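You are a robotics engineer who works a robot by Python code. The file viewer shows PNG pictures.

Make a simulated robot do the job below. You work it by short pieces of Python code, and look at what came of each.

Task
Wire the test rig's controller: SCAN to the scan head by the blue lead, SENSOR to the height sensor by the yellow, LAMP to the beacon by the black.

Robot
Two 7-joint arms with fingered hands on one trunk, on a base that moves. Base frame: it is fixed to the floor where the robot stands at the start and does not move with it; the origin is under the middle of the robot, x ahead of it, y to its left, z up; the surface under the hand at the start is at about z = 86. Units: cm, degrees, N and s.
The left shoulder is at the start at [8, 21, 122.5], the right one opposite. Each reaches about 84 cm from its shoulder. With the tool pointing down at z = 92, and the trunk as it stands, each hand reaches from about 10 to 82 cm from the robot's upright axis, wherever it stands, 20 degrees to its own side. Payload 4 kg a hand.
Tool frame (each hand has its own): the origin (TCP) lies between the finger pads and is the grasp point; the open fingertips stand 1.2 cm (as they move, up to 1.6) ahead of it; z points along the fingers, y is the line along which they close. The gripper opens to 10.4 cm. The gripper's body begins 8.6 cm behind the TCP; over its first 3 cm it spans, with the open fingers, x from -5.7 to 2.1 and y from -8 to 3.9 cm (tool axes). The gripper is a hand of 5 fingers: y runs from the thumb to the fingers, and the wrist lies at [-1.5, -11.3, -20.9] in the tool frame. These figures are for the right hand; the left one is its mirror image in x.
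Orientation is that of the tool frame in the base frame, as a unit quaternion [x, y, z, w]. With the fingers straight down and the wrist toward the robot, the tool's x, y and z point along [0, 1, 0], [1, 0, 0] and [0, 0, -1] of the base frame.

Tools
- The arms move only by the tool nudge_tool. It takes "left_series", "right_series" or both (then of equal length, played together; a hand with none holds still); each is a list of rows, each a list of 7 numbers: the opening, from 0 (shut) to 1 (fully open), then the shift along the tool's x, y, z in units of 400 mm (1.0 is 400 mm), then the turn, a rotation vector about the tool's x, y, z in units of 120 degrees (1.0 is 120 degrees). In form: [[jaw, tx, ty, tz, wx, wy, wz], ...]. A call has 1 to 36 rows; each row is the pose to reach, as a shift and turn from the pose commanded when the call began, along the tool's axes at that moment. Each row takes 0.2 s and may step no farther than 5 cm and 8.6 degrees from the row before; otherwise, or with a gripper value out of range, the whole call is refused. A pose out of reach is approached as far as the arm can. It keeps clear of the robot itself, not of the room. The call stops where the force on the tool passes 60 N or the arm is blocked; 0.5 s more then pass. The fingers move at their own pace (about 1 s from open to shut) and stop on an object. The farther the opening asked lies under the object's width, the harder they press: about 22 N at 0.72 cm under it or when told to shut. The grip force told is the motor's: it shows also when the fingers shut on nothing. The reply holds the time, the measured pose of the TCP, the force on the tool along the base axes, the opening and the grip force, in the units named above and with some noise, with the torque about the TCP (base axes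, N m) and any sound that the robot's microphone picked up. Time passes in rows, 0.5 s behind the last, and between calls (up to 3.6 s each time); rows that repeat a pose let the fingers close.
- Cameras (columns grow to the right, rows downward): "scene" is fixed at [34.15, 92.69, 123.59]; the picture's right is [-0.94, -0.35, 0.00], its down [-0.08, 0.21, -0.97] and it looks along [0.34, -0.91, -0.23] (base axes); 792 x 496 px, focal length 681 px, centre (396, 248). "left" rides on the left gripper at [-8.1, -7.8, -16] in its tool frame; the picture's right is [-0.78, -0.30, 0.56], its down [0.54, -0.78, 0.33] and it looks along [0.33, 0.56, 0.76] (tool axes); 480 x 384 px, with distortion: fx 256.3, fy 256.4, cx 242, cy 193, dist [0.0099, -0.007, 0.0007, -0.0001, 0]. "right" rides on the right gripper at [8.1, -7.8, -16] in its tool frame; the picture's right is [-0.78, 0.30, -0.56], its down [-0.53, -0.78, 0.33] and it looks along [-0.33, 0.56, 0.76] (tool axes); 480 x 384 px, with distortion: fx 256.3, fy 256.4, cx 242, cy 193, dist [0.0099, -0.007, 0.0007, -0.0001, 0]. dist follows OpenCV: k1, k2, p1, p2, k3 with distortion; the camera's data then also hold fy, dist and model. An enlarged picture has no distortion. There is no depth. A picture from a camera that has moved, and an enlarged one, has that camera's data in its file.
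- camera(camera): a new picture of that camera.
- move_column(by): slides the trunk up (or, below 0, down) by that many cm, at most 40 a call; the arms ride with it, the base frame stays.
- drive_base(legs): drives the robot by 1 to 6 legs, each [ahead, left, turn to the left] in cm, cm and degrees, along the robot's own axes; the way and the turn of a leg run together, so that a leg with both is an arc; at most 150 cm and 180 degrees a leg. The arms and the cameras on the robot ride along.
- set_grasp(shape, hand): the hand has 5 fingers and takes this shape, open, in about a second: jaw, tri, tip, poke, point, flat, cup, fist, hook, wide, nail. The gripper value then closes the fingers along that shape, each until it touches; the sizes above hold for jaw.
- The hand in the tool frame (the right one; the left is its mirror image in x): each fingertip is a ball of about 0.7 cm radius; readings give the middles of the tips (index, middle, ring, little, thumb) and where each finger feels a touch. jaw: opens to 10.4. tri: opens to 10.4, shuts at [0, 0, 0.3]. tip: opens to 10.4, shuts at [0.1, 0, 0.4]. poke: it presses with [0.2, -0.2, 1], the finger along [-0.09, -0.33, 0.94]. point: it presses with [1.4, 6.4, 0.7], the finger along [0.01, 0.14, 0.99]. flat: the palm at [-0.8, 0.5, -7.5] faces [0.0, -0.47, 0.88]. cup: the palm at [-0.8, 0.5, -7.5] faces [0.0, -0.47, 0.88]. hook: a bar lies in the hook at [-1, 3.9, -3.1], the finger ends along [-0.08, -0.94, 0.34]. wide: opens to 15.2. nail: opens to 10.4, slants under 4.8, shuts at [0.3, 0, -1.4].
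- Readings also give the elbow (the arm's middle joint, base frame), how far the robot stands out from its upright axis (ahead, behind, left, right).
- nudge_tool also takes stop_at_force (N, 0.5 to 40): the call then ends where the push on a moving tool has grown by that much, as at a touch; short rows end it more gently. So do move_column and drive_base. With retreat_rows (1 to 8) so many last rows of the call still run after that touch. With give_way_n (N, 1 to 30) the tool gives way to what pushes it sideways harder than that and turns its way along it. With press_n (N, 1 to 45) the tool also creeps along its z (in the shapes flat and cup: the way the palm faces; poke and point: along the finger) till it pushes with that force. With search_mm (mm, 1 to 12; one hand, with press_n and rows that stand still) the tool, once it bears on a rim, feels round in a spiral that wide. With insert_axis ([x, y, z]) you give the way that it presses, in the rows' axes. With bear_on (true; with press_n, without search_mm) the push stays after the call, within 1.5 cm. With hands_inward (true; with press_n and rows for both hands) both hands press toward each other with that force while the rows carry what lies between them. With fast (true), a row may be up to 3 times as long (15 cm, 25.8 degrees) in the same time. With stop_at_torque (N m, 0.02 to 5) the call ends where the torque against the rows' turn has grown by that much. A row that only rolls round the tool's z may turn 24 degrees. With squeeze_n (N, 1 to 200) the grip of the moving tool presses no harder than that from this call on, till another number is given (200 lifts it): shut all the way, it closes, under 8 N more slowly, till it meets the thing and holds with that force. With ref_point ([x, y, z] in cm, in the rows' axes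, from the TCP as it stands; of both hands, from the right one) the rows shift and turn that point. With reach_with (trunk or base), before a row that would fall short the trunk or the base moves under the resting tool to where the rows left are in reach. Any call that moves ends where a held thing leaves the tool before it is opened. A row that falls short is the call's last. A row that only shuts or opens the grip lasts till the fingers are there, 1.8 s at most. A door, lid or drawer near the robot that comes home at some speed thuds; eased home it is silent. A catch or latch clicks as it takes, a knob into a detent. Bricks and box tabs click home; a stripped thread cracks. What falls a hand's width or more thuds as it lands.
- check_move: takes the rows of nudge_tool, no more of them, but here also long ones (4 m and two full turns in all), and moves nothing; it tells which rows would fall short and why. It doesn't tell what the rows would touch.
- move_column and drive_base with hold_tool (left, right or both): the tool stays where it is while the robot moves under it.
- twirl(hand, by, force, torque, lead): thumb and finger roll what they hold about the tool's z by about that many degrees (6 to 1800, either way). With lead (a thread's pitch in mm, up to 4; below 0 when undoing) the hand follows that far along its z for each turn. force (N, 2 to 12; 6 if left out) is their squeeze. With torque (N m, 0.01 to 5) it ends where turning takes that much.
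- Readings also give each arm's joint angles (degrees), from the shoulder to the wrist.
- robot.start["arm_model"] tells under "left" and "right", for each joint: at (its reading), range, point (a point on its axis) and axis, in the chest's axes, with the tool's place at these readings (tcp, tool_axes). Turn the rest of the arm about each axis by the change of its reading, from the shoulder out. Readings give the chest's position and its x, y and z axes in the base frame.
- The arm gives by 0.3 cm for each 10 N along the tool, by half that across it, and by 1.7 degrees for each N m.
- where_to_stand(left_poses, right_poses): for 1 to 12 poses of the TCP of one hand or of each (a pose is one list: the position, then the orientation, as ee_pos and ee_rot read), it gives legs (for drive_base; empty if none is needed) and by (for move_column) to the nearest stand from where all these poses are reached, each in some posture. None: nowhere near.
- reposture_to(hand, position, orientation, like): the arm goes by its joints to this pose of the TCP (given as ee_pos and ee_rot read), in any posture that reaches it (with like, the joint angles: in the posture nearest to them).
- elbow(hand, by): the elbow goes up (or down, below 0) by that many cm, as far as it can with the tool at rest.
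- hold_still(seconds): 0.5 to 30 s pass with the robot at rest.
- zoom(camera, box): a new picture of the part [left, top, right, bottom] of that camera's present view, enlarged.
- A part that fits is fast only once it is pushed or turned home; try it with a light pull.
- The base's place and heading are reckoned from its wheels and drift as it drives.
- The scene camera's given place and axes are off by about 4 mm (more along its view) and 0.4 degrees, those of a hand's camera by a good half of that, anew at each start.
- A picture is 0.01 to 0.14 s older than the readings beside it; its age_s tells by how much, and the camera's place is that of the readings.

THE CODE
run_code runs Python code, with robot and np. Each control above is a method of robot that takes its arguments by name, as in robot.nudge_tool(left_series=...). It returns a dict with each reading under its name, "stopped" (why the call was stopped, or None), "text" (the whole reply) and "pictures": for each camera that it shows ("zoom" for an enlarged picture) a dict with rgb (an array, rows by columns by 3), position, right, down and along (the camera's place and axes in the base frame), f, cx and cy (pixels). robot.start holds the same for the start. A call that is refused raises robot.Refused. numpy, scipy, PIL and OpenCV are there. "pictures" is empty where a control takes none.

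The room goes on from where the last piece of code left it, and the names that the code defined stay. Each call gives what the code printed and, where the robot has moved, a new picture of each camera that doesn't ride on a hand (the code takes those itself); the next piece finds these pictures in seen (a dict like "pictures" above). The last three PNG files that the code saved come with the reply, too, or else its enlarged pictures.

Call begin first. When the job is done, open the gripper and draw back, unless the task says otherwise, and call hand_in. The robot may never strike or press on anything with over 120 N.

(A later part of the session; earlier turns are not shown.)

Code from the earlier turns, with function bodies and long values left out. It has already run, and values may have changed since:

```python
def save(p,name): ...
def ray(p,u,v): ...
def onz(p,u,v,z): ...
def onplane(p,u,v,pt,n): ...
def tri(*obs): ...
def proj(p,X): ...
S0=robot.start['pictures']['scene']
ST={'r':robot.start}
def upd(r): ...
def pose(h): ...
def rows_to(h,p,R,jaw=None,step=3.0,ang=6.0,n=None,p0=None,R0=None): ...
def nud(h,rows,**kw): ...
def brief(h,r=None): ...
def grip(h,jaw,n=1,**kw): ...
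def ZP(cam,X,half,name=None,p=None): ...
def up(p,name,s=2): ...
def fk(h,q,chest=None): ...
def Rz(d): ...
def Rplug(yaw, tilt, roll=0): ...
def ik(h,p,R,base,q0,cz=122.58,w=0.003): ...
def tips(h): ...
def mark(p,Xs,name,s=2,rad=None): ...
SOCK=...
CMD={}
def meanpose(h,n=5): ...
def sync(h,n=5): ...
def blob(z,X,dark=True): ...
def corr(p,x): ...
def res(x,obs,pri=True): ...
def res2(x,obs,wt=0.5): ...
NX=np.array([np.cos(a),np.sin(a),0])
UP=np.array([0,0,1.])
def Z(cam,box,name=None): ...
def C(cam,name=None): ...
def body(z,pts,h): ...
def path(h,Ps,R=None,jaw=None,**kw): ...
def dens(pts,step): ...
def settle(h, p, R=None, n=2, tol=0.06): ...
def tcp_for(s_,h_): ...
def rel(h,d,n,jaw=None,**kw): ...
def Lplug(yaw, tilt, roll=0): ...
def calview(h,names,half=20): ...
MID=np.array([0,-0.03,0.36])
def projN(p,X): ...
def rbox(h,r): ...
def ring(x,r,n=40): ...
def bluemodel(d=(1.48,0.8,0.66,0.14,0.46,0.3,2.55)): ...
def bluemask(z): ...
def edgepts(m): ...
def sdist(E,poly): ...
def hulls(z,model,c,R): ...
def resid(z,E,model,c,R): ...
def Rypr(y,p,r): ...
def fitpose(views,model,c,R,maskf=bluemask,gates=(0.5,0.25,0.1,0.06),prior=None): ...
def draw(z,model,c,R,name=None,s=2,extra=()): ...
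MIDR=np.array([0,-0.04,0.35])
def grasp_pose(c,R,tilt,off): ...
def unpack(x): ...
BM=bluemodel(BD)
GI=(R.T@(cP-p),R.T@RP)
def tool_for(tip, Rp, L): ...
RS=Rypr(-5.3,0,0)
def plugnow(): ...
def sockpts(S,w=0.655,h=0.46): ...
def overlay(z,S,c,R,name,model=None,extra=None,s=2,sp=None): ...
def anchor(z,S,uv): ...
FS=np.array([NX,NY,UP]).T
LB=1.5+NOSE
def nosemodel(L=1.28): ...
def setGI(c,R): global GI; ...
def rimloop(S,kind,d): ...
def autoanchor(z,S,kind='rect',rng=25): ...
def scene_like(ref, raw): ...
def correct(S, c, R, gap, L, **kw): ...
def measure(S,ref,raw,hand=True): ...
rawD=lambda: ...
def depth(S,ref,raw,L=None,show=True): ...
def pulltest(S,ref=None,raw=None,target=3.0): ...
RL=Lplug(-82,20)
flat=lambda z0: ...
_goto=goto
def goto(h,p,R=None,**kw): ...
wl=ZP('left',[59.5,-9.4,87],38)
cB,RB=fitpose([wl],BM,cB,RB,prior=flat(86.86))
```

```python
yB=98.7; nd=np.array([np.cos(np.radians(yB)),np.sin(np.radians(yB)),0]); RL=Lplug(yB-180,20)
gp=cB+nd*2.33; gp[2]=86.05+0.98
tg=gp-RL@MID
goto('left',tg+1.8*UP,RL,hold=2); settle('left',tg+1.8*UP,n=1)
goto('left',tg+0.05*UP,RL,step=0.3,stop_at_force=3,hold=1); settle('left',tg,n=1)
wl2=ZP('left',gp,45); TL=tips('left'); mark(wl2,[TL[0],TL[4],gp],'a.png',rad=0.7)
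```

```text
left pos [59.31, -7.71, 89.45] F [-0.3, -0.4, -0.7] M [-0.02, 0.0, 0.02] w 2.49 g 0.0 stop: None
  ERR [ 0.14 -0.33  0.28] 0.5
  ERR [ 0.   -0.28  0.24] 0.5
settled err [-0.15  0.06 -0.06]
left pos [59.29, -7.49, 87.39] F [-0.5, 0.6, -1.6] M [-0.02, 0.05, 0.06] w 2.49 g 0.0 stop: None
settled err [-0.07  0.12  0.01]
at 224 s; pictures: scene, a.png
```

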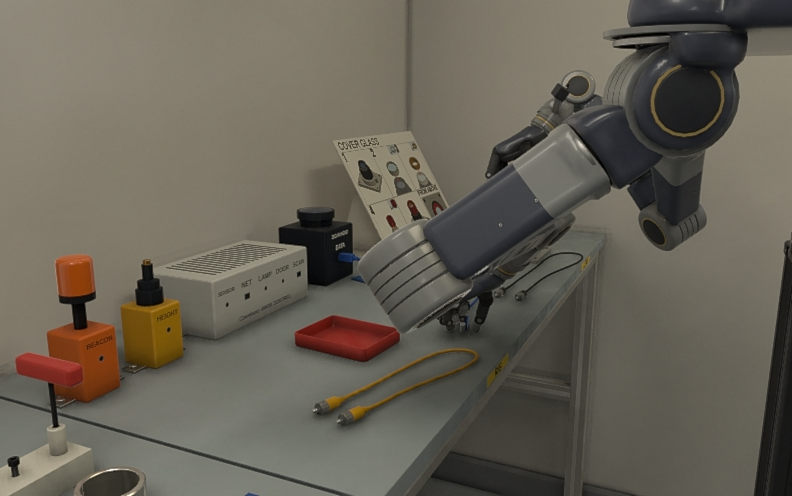

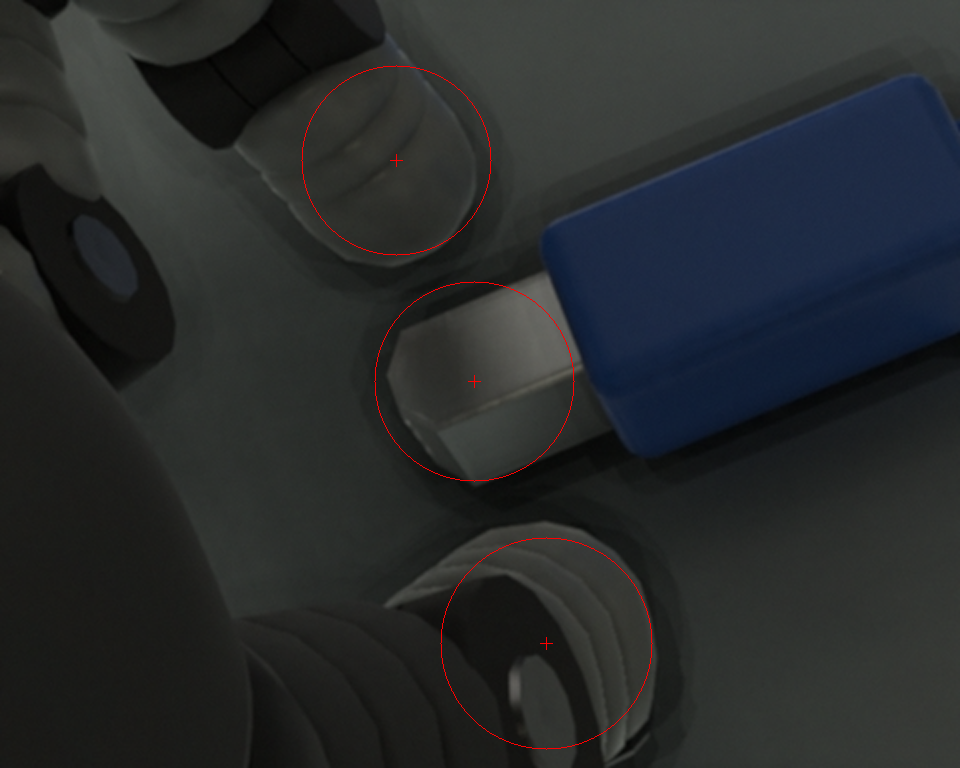

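```python
goto('left',CMD['left'][0]-0.25*nd+0.05*RL[:,1],hold=3)
up(ZP('left',gp,45),'a.png')
r=grip('left',0.0,n=3,squeeze_n=14); brief('left',r); print(r.get('left_touch'))
goto('left',CMD['left'][0]+3*UP,step=0.6,hold=2); print(ST['r'].get('left_touch'))
up(ZP('left',gp+3*UP,45),'b.png')
```

```text
left pos [59.18, -7.37, 87.45] F [0.4, -0.4, -0.3] M [0.04, 0.01, 0.01] w 2.49 g 0.0 stop: None
left pos [59.18, -7.37, 87.45] F [-0.7, 0.2, -0.6] M [0.01, 0.01, -0.02] w 0.62 g 13.9 stop: None
[[-0.25, 0.29, 0.37], None, None, None, [-0.07, -0.52, 0.21]]
left pos [59.22, -7.55, 90.28] F [-0.9, 0.2, 0.7] M [0.02, 0.02, 0.0] w 0.53 g 13.3 stop: None
[[-0.51, 0.12, 0.26], None, None, None, [-0.3, -0.64, 0.2]]
at 229 s; pictures: scene, a.png, b.png
```

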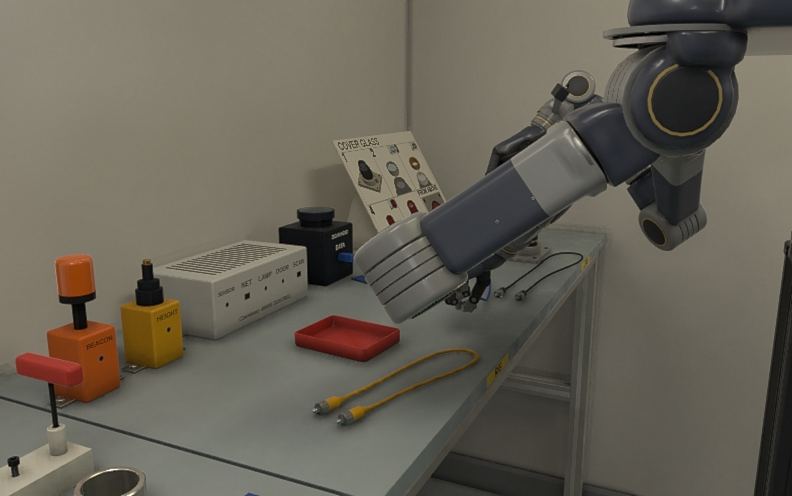

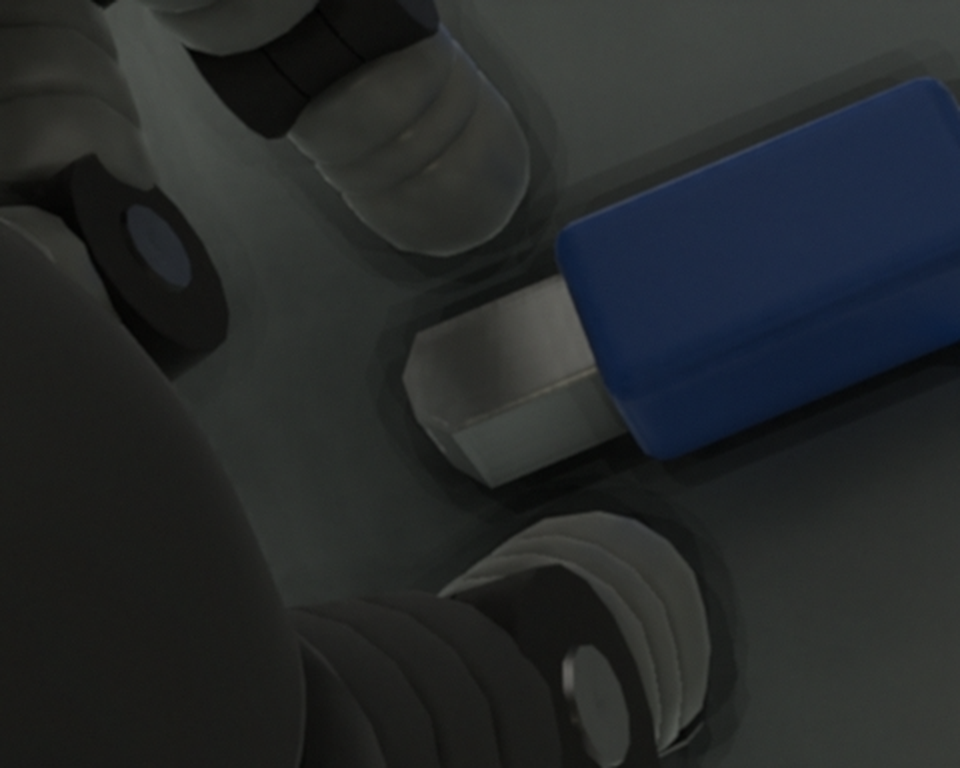

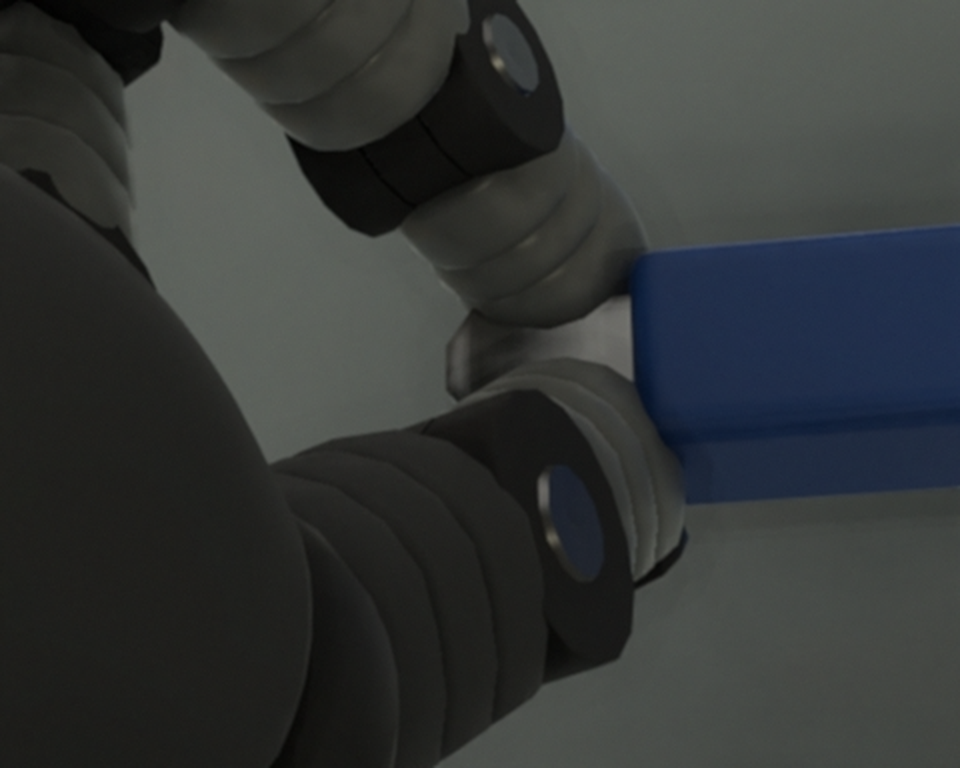

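```python
goto('left',CMD['left'][0]-2.95*UP,step=0.4,stop_at_force=2.5,hold=1)
grip('left',0.22,n=2)
goto('left',CMD['left'][0]+1.5*UP+1.0*nd,hold=4)
wl=ZP('left',[59.5,-9.2,87],48)
cB,RB=fitpose([wl],BM,cB,Rypr(95,0,90),prior=flat(86.86)); draw(wl,BM,cB,RB,'a.png',extra=[nosemodel()])
```

```text
left pos [59.1, -7.37, 87.42] F [0.1, 0.4, -0.5] M [0.02, 0.03, 0.01] w 0.6 g 14.1 stop: None
left pos [58.99, -6.41, 88.93] F [-1.2, -0.6, 0.3] M [-0.01, 0.0, 0.0] w 2.28 g 0.2 stop: None
fit [ 59.28 -10.1   86.84] ypr [98.09  0.18 90.27] n [314] rms 0.015
at 234 s; pictures: scene, a.png
```

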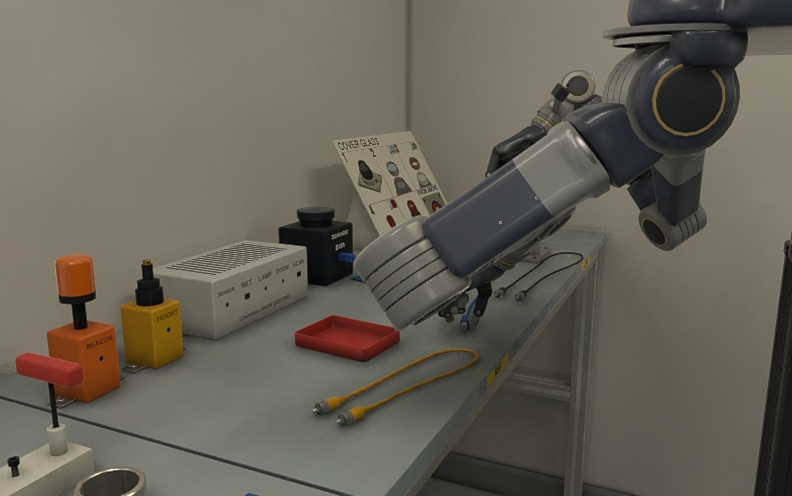

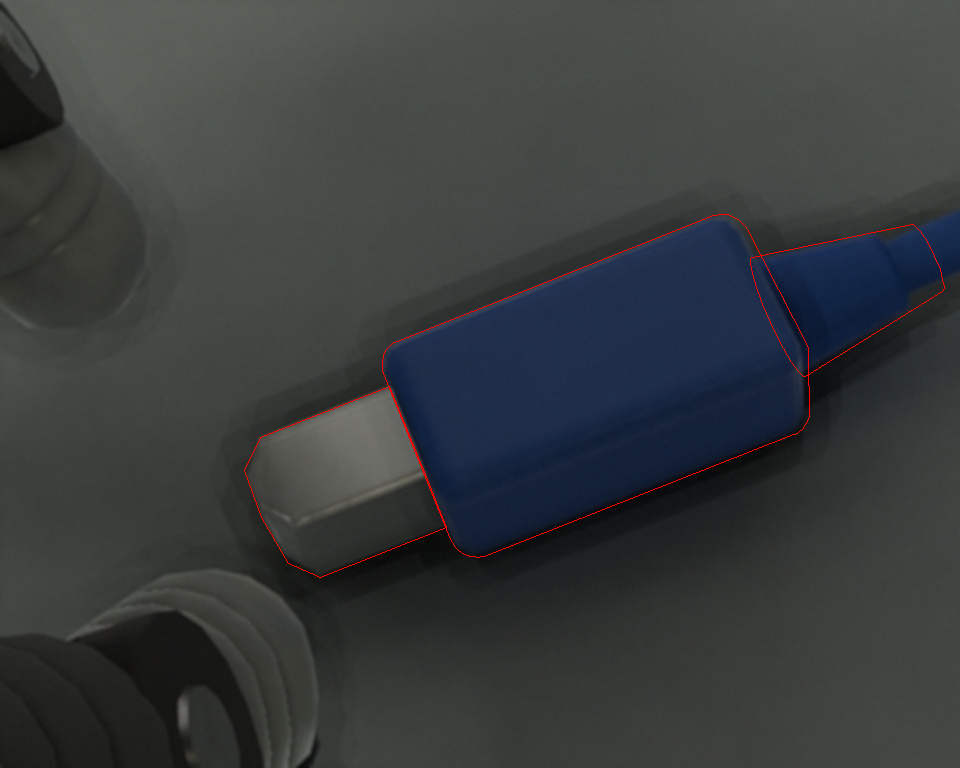

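```python
gp=cB+nd*2.33; gp[2]=86.05+0.95
tg=gp-RL@MID
goto('left',tg+0.4*UP,RL,step=0.5,hold=2); settle('left',tg+0.4*UP,n=1)
r=goto('left',CMD['left'][0]-1.0*UP,RL,step=0.06,stop_at_force=1.5); print(r.get('left_touch'))
up(ZP('left',gp,45),'a.png')
```

```text
left pos [58.93, -7.55, 87.8] F [-0.5, 0.1, 1.0] M [-0.03, -0.01, -0.02] w 2.28 g 0.0 stop: None
settled err [-0.01 -0.14 -0.06]
left pos [58.89, -7.74, 87.19] F [-0.3, -0.1, 1.8] M [0.0, 0.04, 0.01] w 2.32 g 0.0 stop: stopped in row 9 (left hand): the force on the tool changed by as much as was asked; the commanded pose now lies on the row's line, as far along as the tool got
  ERR [-0.04  0.07  0.51] 0.5
[None, None, None, None, [0.65, -2.11, 1.13]]
at 239 s; pictures: scene, a.png
```

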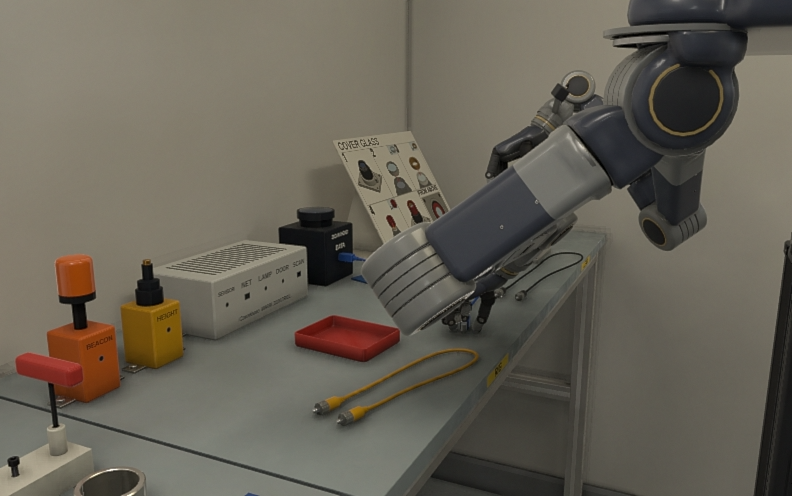

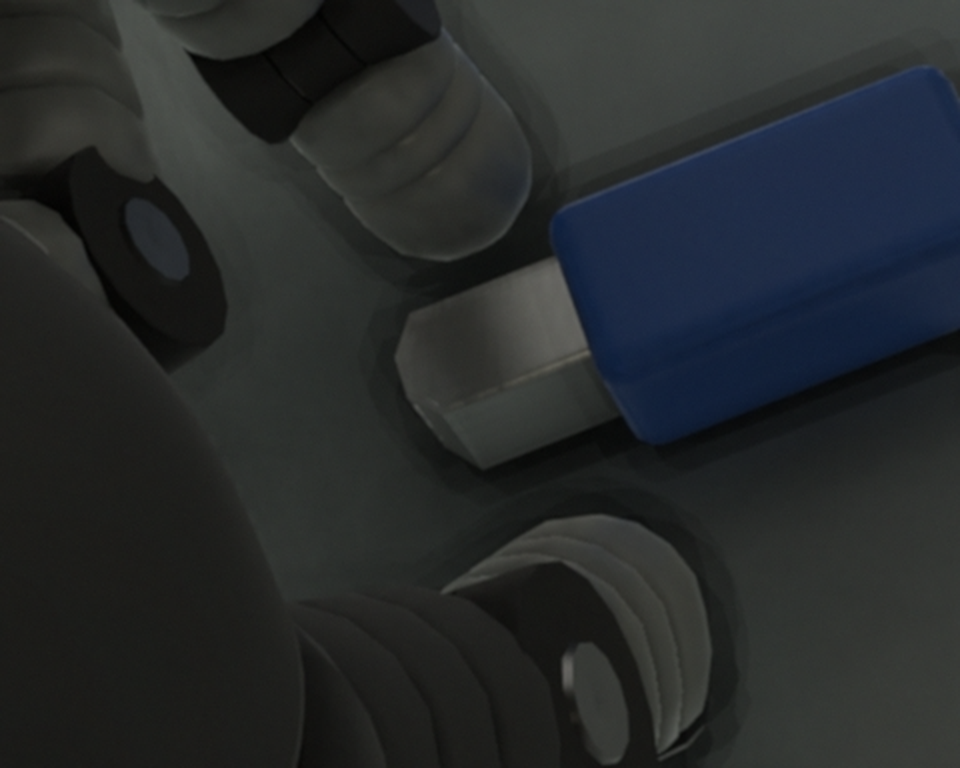

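```python
goto('left',CMD['left'][0]+0.08*nd+0.06*UP+0.1*RL[:,1],hold=2)
r=grip('left',0.0,n=3,squeeze_n=12); brief('left',r); print(r.get('left_touch'))
up(ZP('left',gp,45),'a.png')
goto('left',CMD['left'][0]+3*UP,step=0.6,hold=6); print(ST['r'].get('left_touch'))
up(ZP('left',gp+3*UP,45),'b.png')
```

```text
left pos [58.99, -7.61, 87.39] F [0.4, -0.2, -0.4] M [0.02, 0.03, -0.06] w 2.33 g 0.1 stop: None
left pos [59.0, -7.62, 87.39] F [0.2, -0.7, 0.2] M [0.03, 0.0, 0.01] w 0.45 g 12.2 stop: None
[[-0.22, 0.39, 0.4], None, None, None, [-0.11, -0.4, 0.33]]
left pos [59.03, -7.47, 90.15] F [0.0, -0.4, -0.2] M [0.02, 0.02, 0.02] w 0.39 g 11.9 stop: None
[[-0.18, 0.38, 0.39], None, None, None, [-0.27, -0.38, 0.27]]
at 244 s; pictures: scene, a.png, b.png
```

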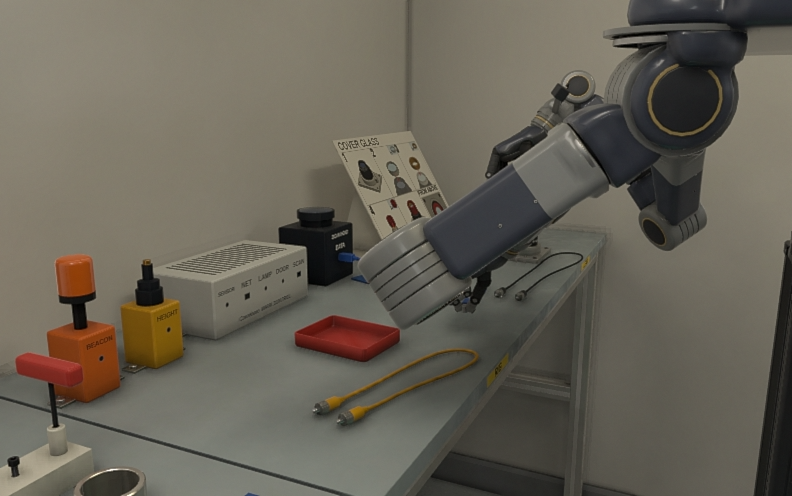

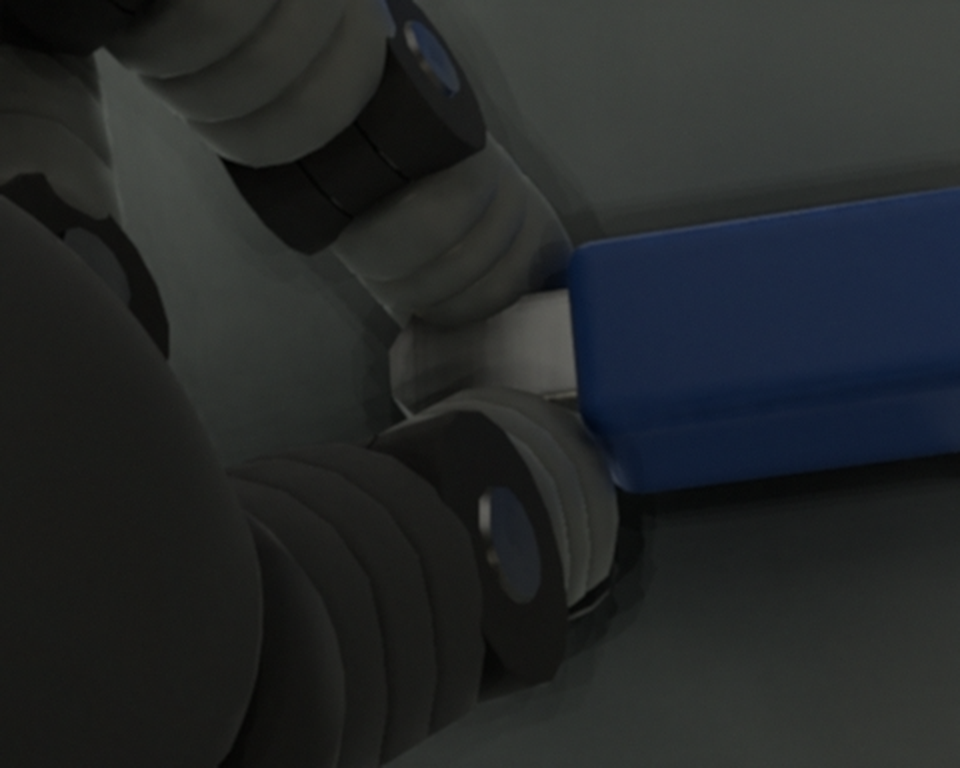

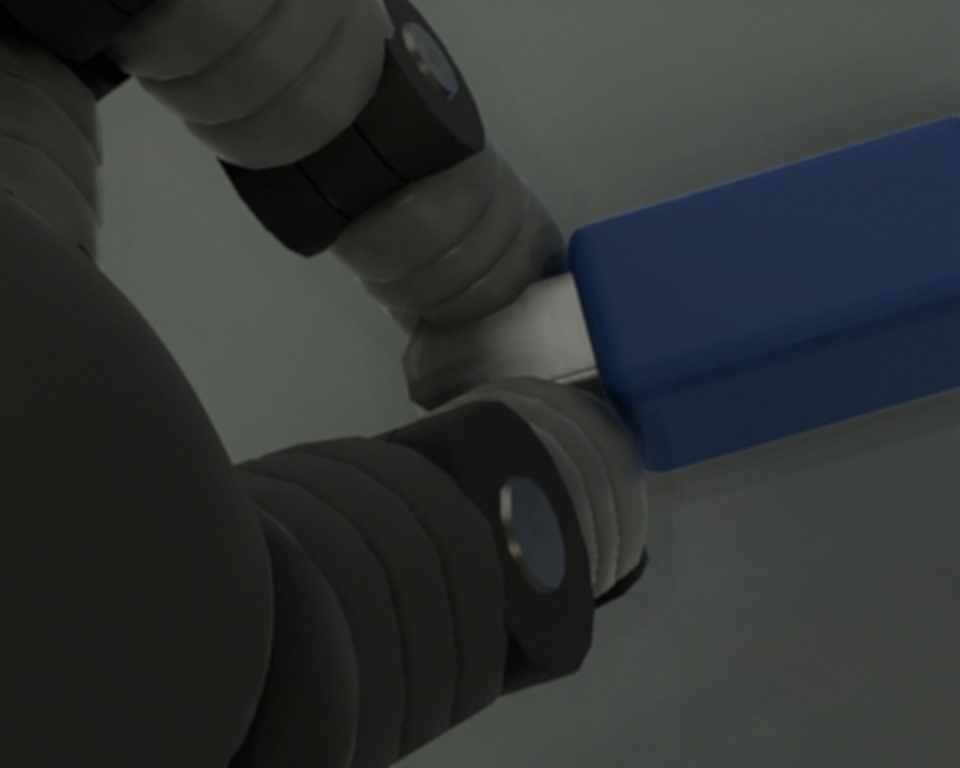

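```python
goto('left',[63,-8.5,95.5],RL,step=1.0)
goto('left',[63,-8.5,95.5],Lplug(-83.6,20,80),ang=4,hold=3); print(ST['r'].get('left_touch'))
pc=np.array([63.0,-10.8,95.5])
goto('right',[60,-22,104],Rplug(96,35,-8),jaw=0.36,hold=1)
goto('right',[62.5,-14,99.5],Rplug(96,35,-8),step=2,hold=4); h1=ZP('right',pc,45)
cP,RP=fitpose([h1],BM,pc,Rypr(95,1,-7)); draw(h1,BM,cP,RP,'a.png')
```

```text
left pos [62.94, -8.47, 95.47] F [-0.2, 0.7, 0.5] M [-0.01, -0.04, 0.02] w 0.4 g 11.4 stop: None
left pos [63.06, -8.41, 95.7] F [-0.4, 0.1, -0.1] M [-0.02, 0.02, -0.02] w 0.39 g 11.9 stop: None
[[-0.18, 0.41, 0.4], None, None, None, [-0.21, -0.45, 0.25]]
right pos [60.1, -22.04, 104.06] F [-0.9, 0.6, 0.6] M [0.01, 0.01, 0.0] w 3.77 g 0.0 stop: None
right pos [62.68, -13.92, 99.54] F [-0.2, -0.1, -0.2] M [0.0, -0.01, 0.02] w 3.77 g 0.0 stop: None
fit [ 62.75 -10.71  95.55] ypr [95.29  0.17 -7.17] n [295] rms 0.011
at 256 s; pictures: scene, a.png
```

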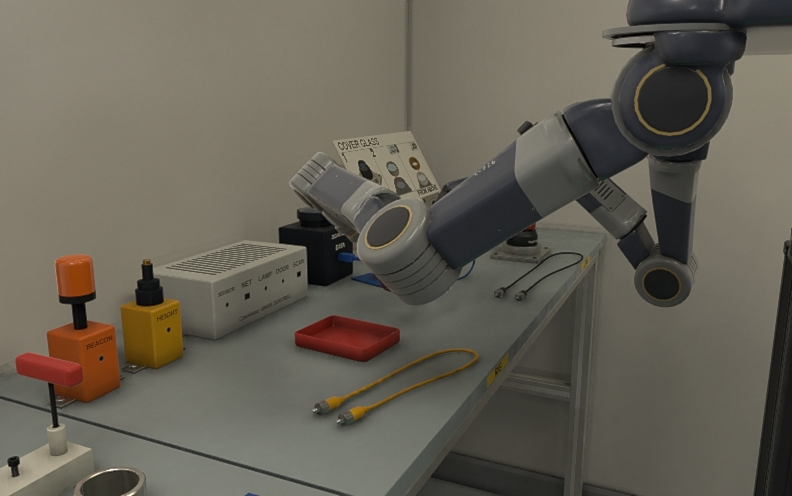

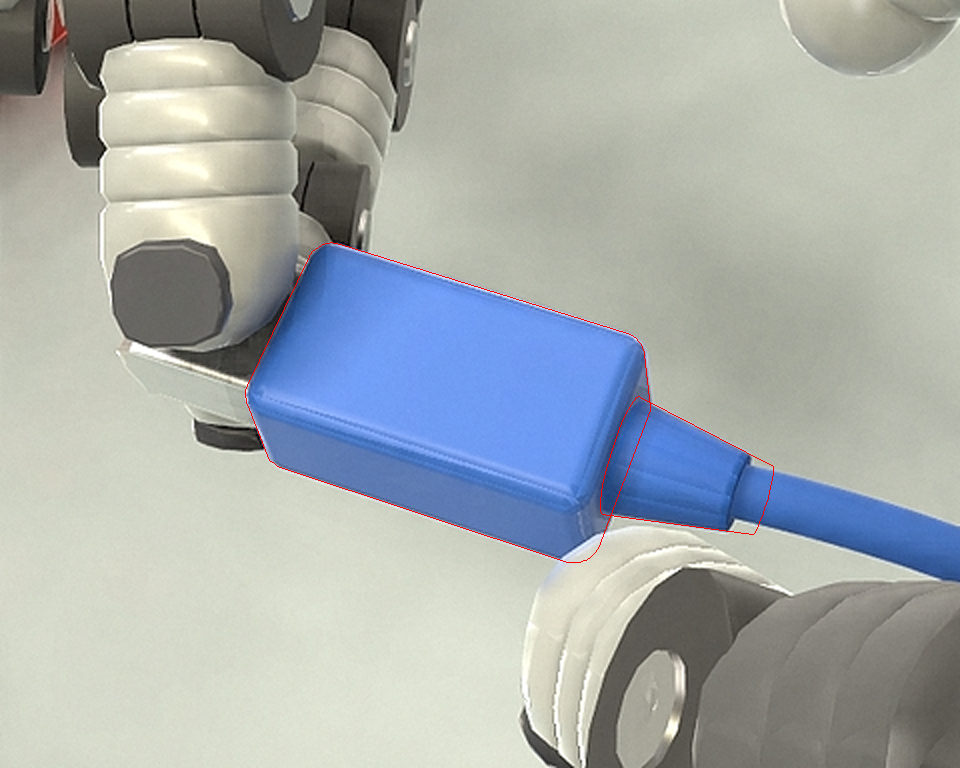

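```python
tg,Rt=grasp_pose(cP,RP,35,-0.15)
goto('right',tg-1.5*Rt[:,2],Rt,step=1.0,hold=1)
goto('right',tg,Rt,step=0.5,stop_at_force=3,hold=4)
for i in range(3):
    h4=ZP('right',cP,45); cP,RP=fitpose([h4],BM,cP,RP,gates=(0.4,0.2,0.1,0.05))
    p,R=pose('right'); d=RP.T@(p+R@MIDR-cP)-[-0.15,0,0]; print('pinch off',d)
    if np.abs(d).max()<0.13: break
    goto('right',CMD['right'][0]-RP@d*0.8,Rt,hold=4)
draw(h4,BM,cP,RP,'a.png'); up(ZP('left',cP,55),'b.png')
```

```text
right pos [62.88, -11.71, 97.2] F [-0.5, -0.4, 0.3] M [-0.01, -0.01, 0.01] w 3.77 g 0.0 stop: None
right pos [63.0, -11.03, 95.93] F [0.1, 0.1, -0.2] M [0.01, 0.0, 0.0] w 3.77 g 0.1 stop: None
fit [ 62.81 -10.94  95.43] ypr [94.71 -1.55 -8.05] n [330] rms 0.01
pinch off [ 0.25 -0.21  0.18]
right pos [62.96, -11.09, 95.64] F [0.5, -0.8, 0.5] M [0.05, 0.04, 0.0] w 3.77 g 0.1 stop: None
fit [ 62.88 -10.74  95.34] ypr [94.72 -1.58 -8.36] n [355] rms 0.01
pinch off [-0.01 -0.04  0.01]
at 260 s; pictures: scene, a.png, b.png
```

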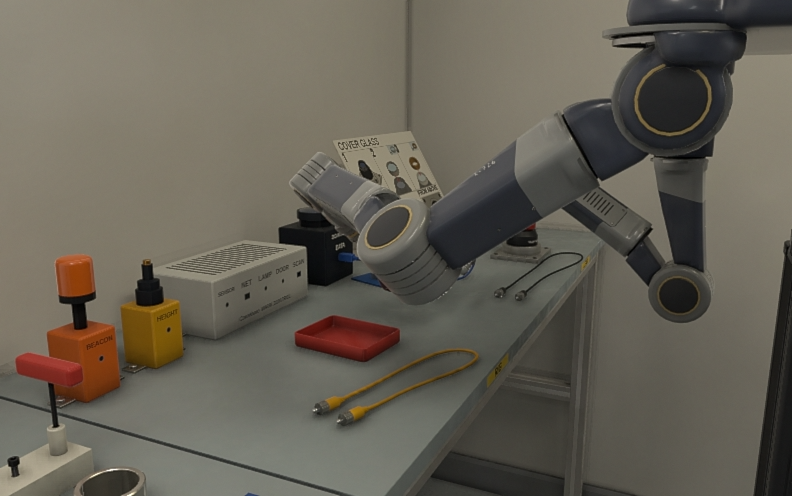

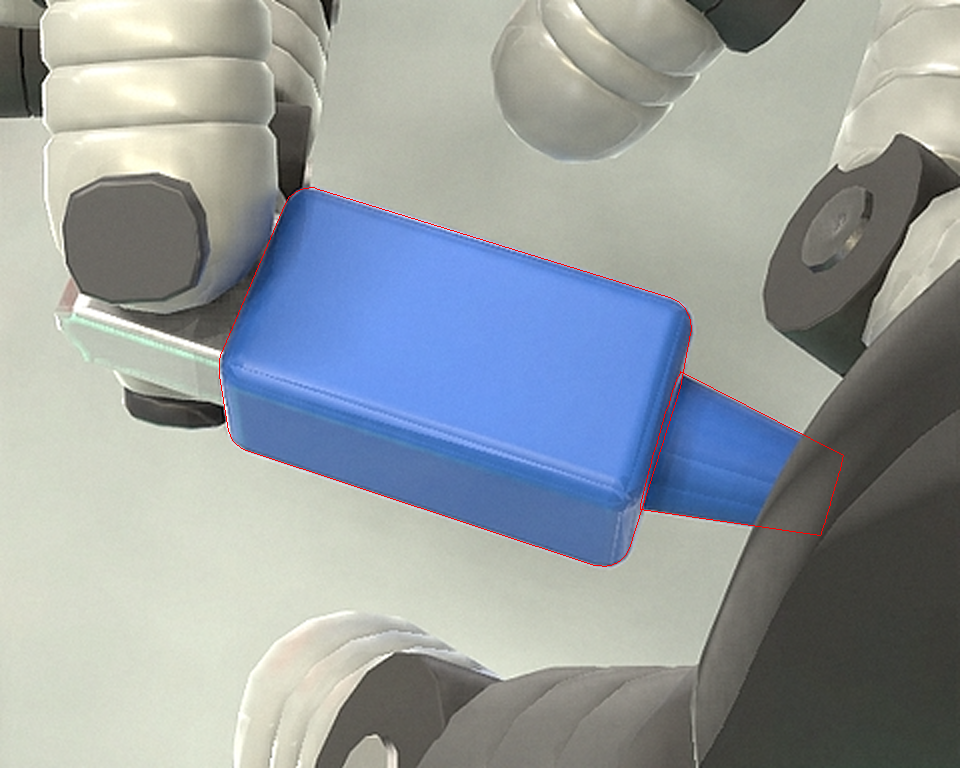

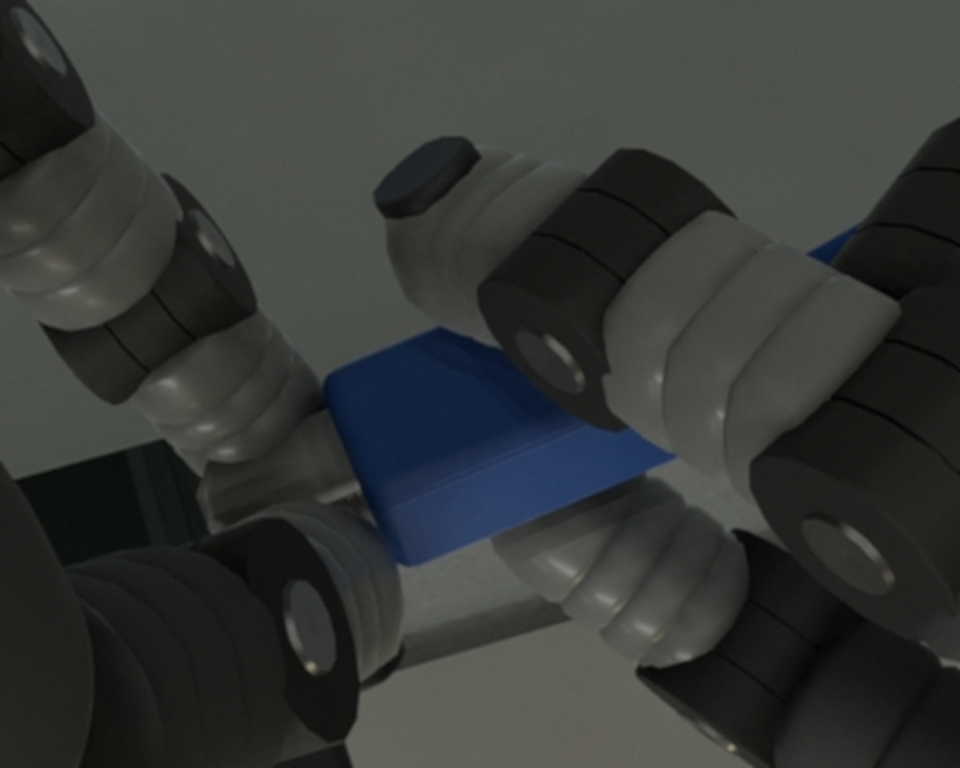

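```python
r=grip('right',0.0,n=3,squeeze_n=20); brief('right',r); print(r.get('right_touch'))
assert r['right_width']>0.8
r=grip('left',0.22,n=2)
goto('left',CMD['left'][0]+RP[:,0]*3-CMD['left'][1][:,2]*1.0,step=0.8)
h6=ZP('right',cP+RP[:,0]*0.7,50)
cP,RP=fitpose([h6],BM,cP,RP,gates=(0.15,0.07,0.04,0.03)); draw(h6,BM,cP,RP,'c.png',extra=[nosemodel()]); setGI(cP,RP); print(GI[0])
goto('left',[63,6,104],Lplug(-85,20,60),step=2)
goto('left',[62,22,112],Lplug(-95,10,0))
goto('left',[56,36,121],Lplug(-110,0,0))
S=SOCK['SCAN']
p1,R1_=tool_for([74,-12,96],Rypr(45,0,0),LB); goto('right',p1,R1_,step=1.2,ang=4)
p1,R1_=tool_for(S-4*NX+1.5*UP,RS,LB); goto('right',p1,R1_,step=1.2,ang=4,hold=1)
print(ST['r']['right_joint angles'],ST['r']['right_elbow'])
p1,R1_=tool_for(S-1.2*NX,RS,LB); goto('right',p1,R1_,step=0.6,hold=4,stop_at_force=4)
c,R=plugnow()
rawS=lambda: ZP('scene',SOCK['SCAN']-2*NX,28,p=S0)
i1=ZP('right',S-1.6*NX,45); i2=rawS()
overlay(i1,S,c,R,'a.png'); overlay(i2,S,c,R,'b.png',s=1)
```

```text
right pos [62.95, -11.09, 95.64] F [-1.5, -0.4, -0.2] M [0.05, 0.01, 0.03] w 1.0 g 20.0 stop: None
[[0.09, 0.9, 0.4], None, None, None, [0.04, -0.7, 0.26]]
left pos [63.47, -4.94, 95.91] F [0.3, -0.3, -0.4] M [0.0, 0.05, -0.03] w 2.16 g 0.0 stop: None
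fit [ 63.17 -10.7   95.37] ypr [98.75 -1.66 -8.72] n [226] rms 0.008
[0.12 0.2  0.45]
left pos [62.96, 6.36, 104.2] F [-0.8, -0.4, -0.1] M [0.0, 0.0, 0.01] w 2.16 g 0.2 stop: None
  ERR [-0.04  0.36  0.2 ] 0.5
left pos [61.81, 21.96, 112.01] F [-0.6, 0.2, 0.5] M [-0.01, 0.01, 0.02] w 2.16 g 0.1 stop: None
left pos [55.81, 36.1, 121.13] F [0.1, -0.6, 0.4] M [0.0, 0.0, 0.0] w 2.16 g 0.1 stop: None
right pos [71.69, -13.95, 96.44] F [0.3, -0.3, -0.3] M [0.02, 0.0, -0.04] w 1.0 g 19.5 stop: None
right pos [84.43, -12.23, 93.17] F [-0.9, -1.3, 0.1] M [0.0, -0.01, -0.01] w 1.01 g 19.9 stop: None
  ERR [0.34 0.18 0.33] 0.3
[-13.1, 54.1, -42.3, 55.5, -14.3, -107.0, 141.5] [52.26, -20.34, 103.59]
right pos [87.11, -12.52, 91.45] F [0.6, -0.2, 0.5] M [0.01, 0.01, -0.01] w 1.01 g 19.8 stop: None
at 282 s; pictures: scene, c.png, a.png, b.png
```

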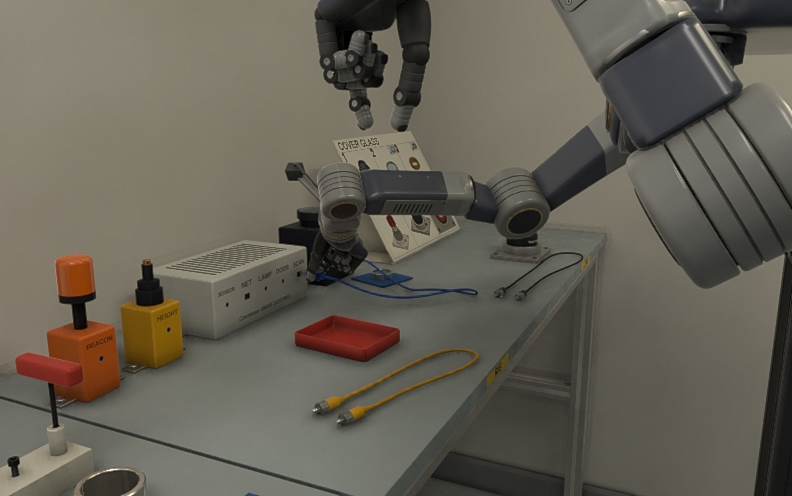

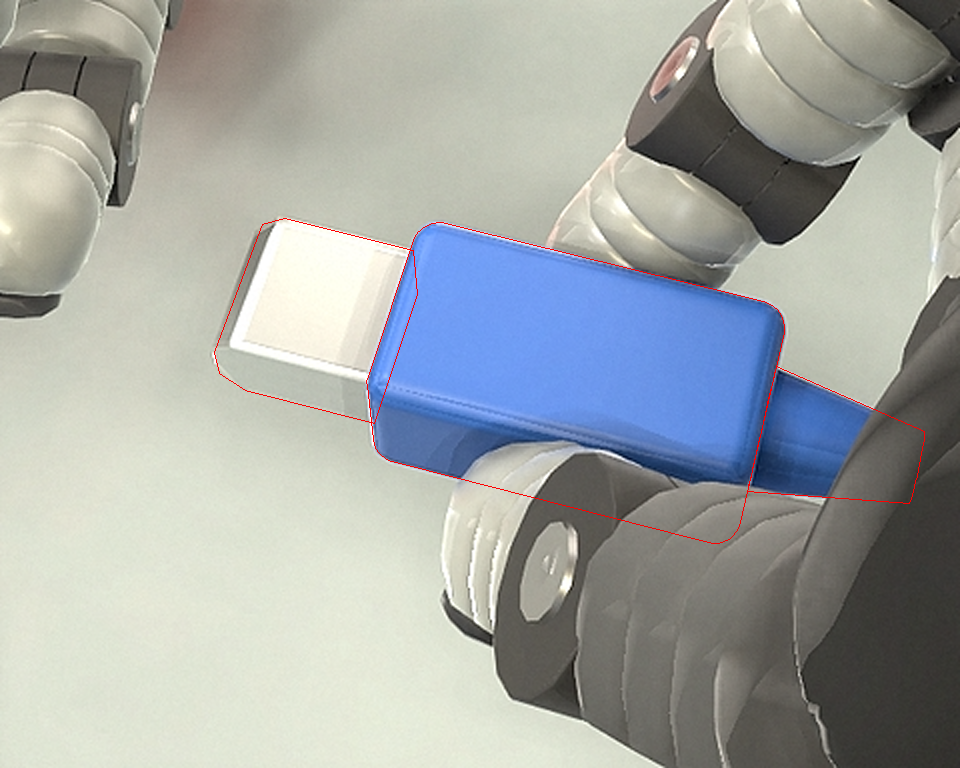

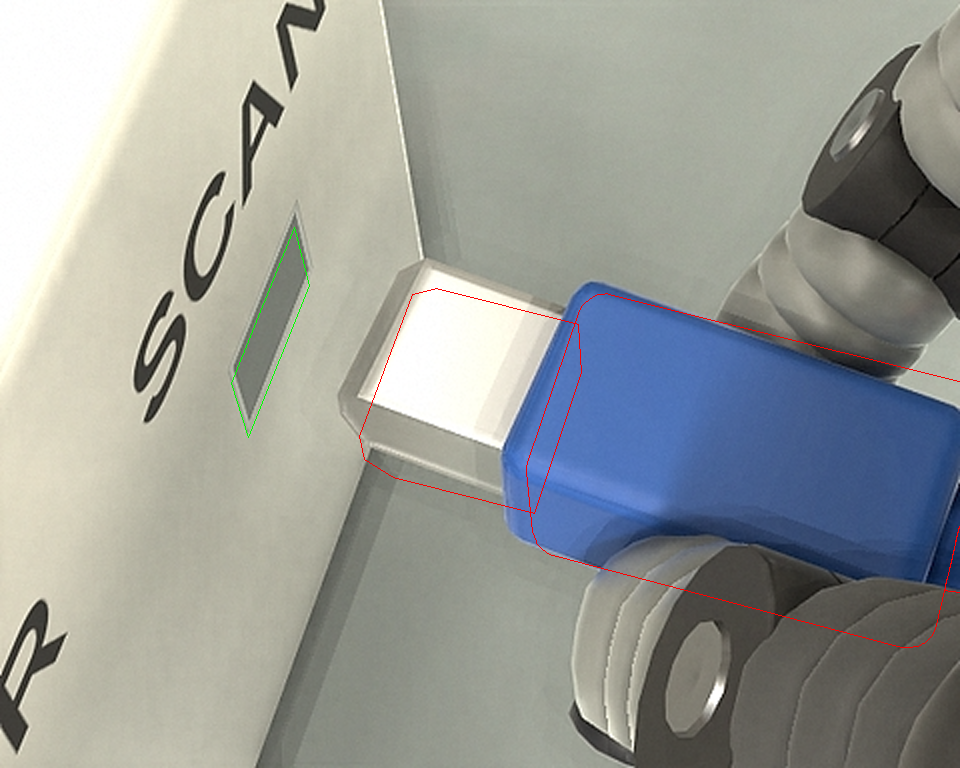

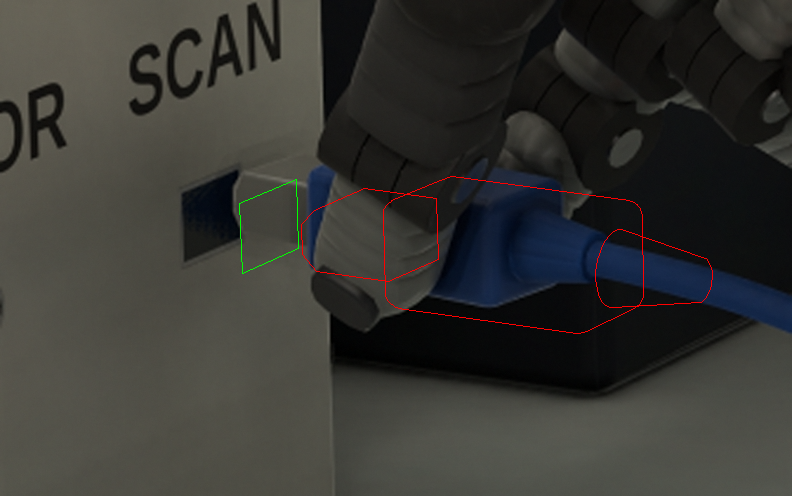

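```python
a1=autoanchor(i1,S); refS=anchor(i2,S,(212,215.5))
X,er=tri((a1,359/2,397/2),(refS,243,178)); print(er)
R=Rypr(-13,-2,0); c0=X-R@np.array([2.58,.585,.4])
c2,R2=fitpose([a1,refS],BM,c0,R,gates=(0.15,0.07,0.04,0.03)); setGI(c2,R2)
print('tip rel',FS.T@(c2+R2[:,0]*LB-S))
overlay(a1,S,c2,R2,'a.png'); overlay(refS,S,c2,R2,'b.png',s=1); print(ST['r']['right_fingertips'],ST['r'].get('right_touch'))
```

```text
[0.01, 0.01]
fit [ 87.52 -12.44  91.45] ypr [-10.44  -2.1   -0.06] n [175, 228] rms 0.012
tip rel [-0.92  0.25  0.53]
[[0.13, 1.21, 0.26], [-0.79, -0.24, -5.83], [-2.54, -0.4, -6.49], [-3.64, -0.51, -7.02], [0.22, -1.22, 0.27]] [[0.13, 0.88, 0.47], None, None, None, [0.07, -0.67, 0.34]]
at 282 s; pictures: a.png, b.png
```

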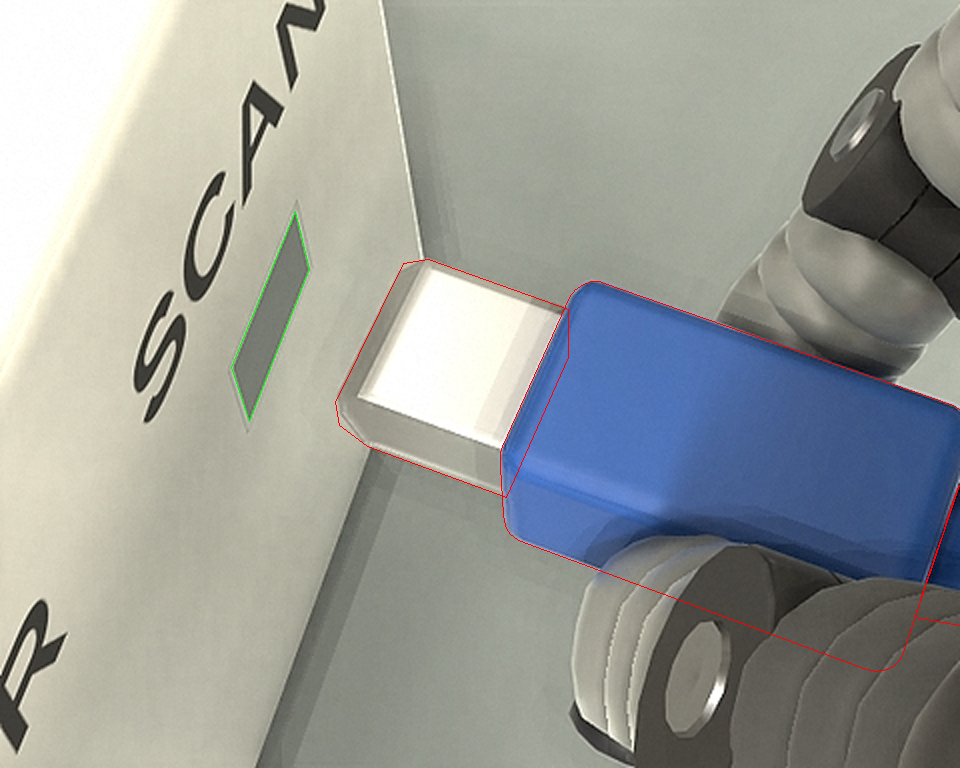

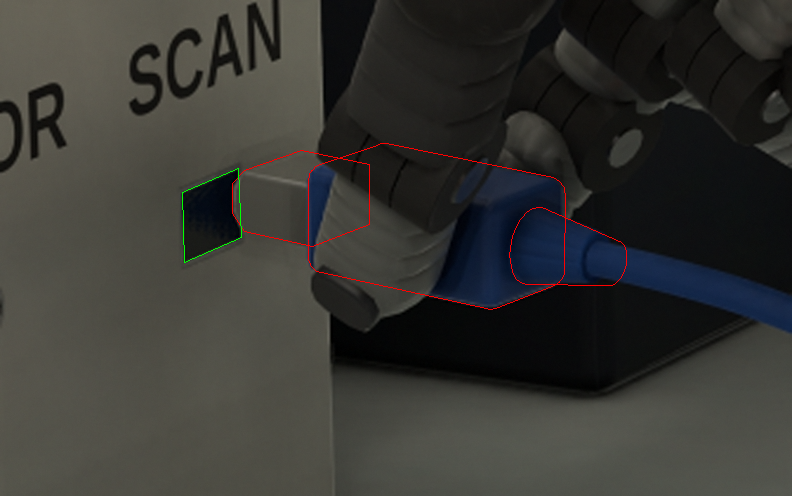

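```python
correct(S,c2,R2,0.55,LB,stop_at_force=3)
c2,R2=measure(S,refS,rawS)
correct(S,c2,R2,0.22,LB,stop_at_force=3)
c2,R2=measure(S,refS,rawS)
```

```text
right pos [87.4, -13.19, 91.09] F [-0.2, -0.4, -0.3] M [-0.02, 0.0, 0.0] w 1.01 g 20.2 stop: None
fit [ 87.71 -13.04  90.97] ypr [-1.83  1.07 -2.27] n [205, 238] rms 0.011
tip rel [-0.67  0.09 -0.1 ]
right pos [87.82, -12.96, 91.12] F [-0.4, -0.2, -0.2] M [0.0, -0.02, 0.0] w 1.01 g 20.2 stop: None
fit [ 88.14 -12.83  90.95] ypr [-4.87 -0.31  0.64] n [215, 228] rms 0.01
tip rel [-0.26  0.19 -0.05]
at 285 s; pictures: scene, a.png, b.png
```

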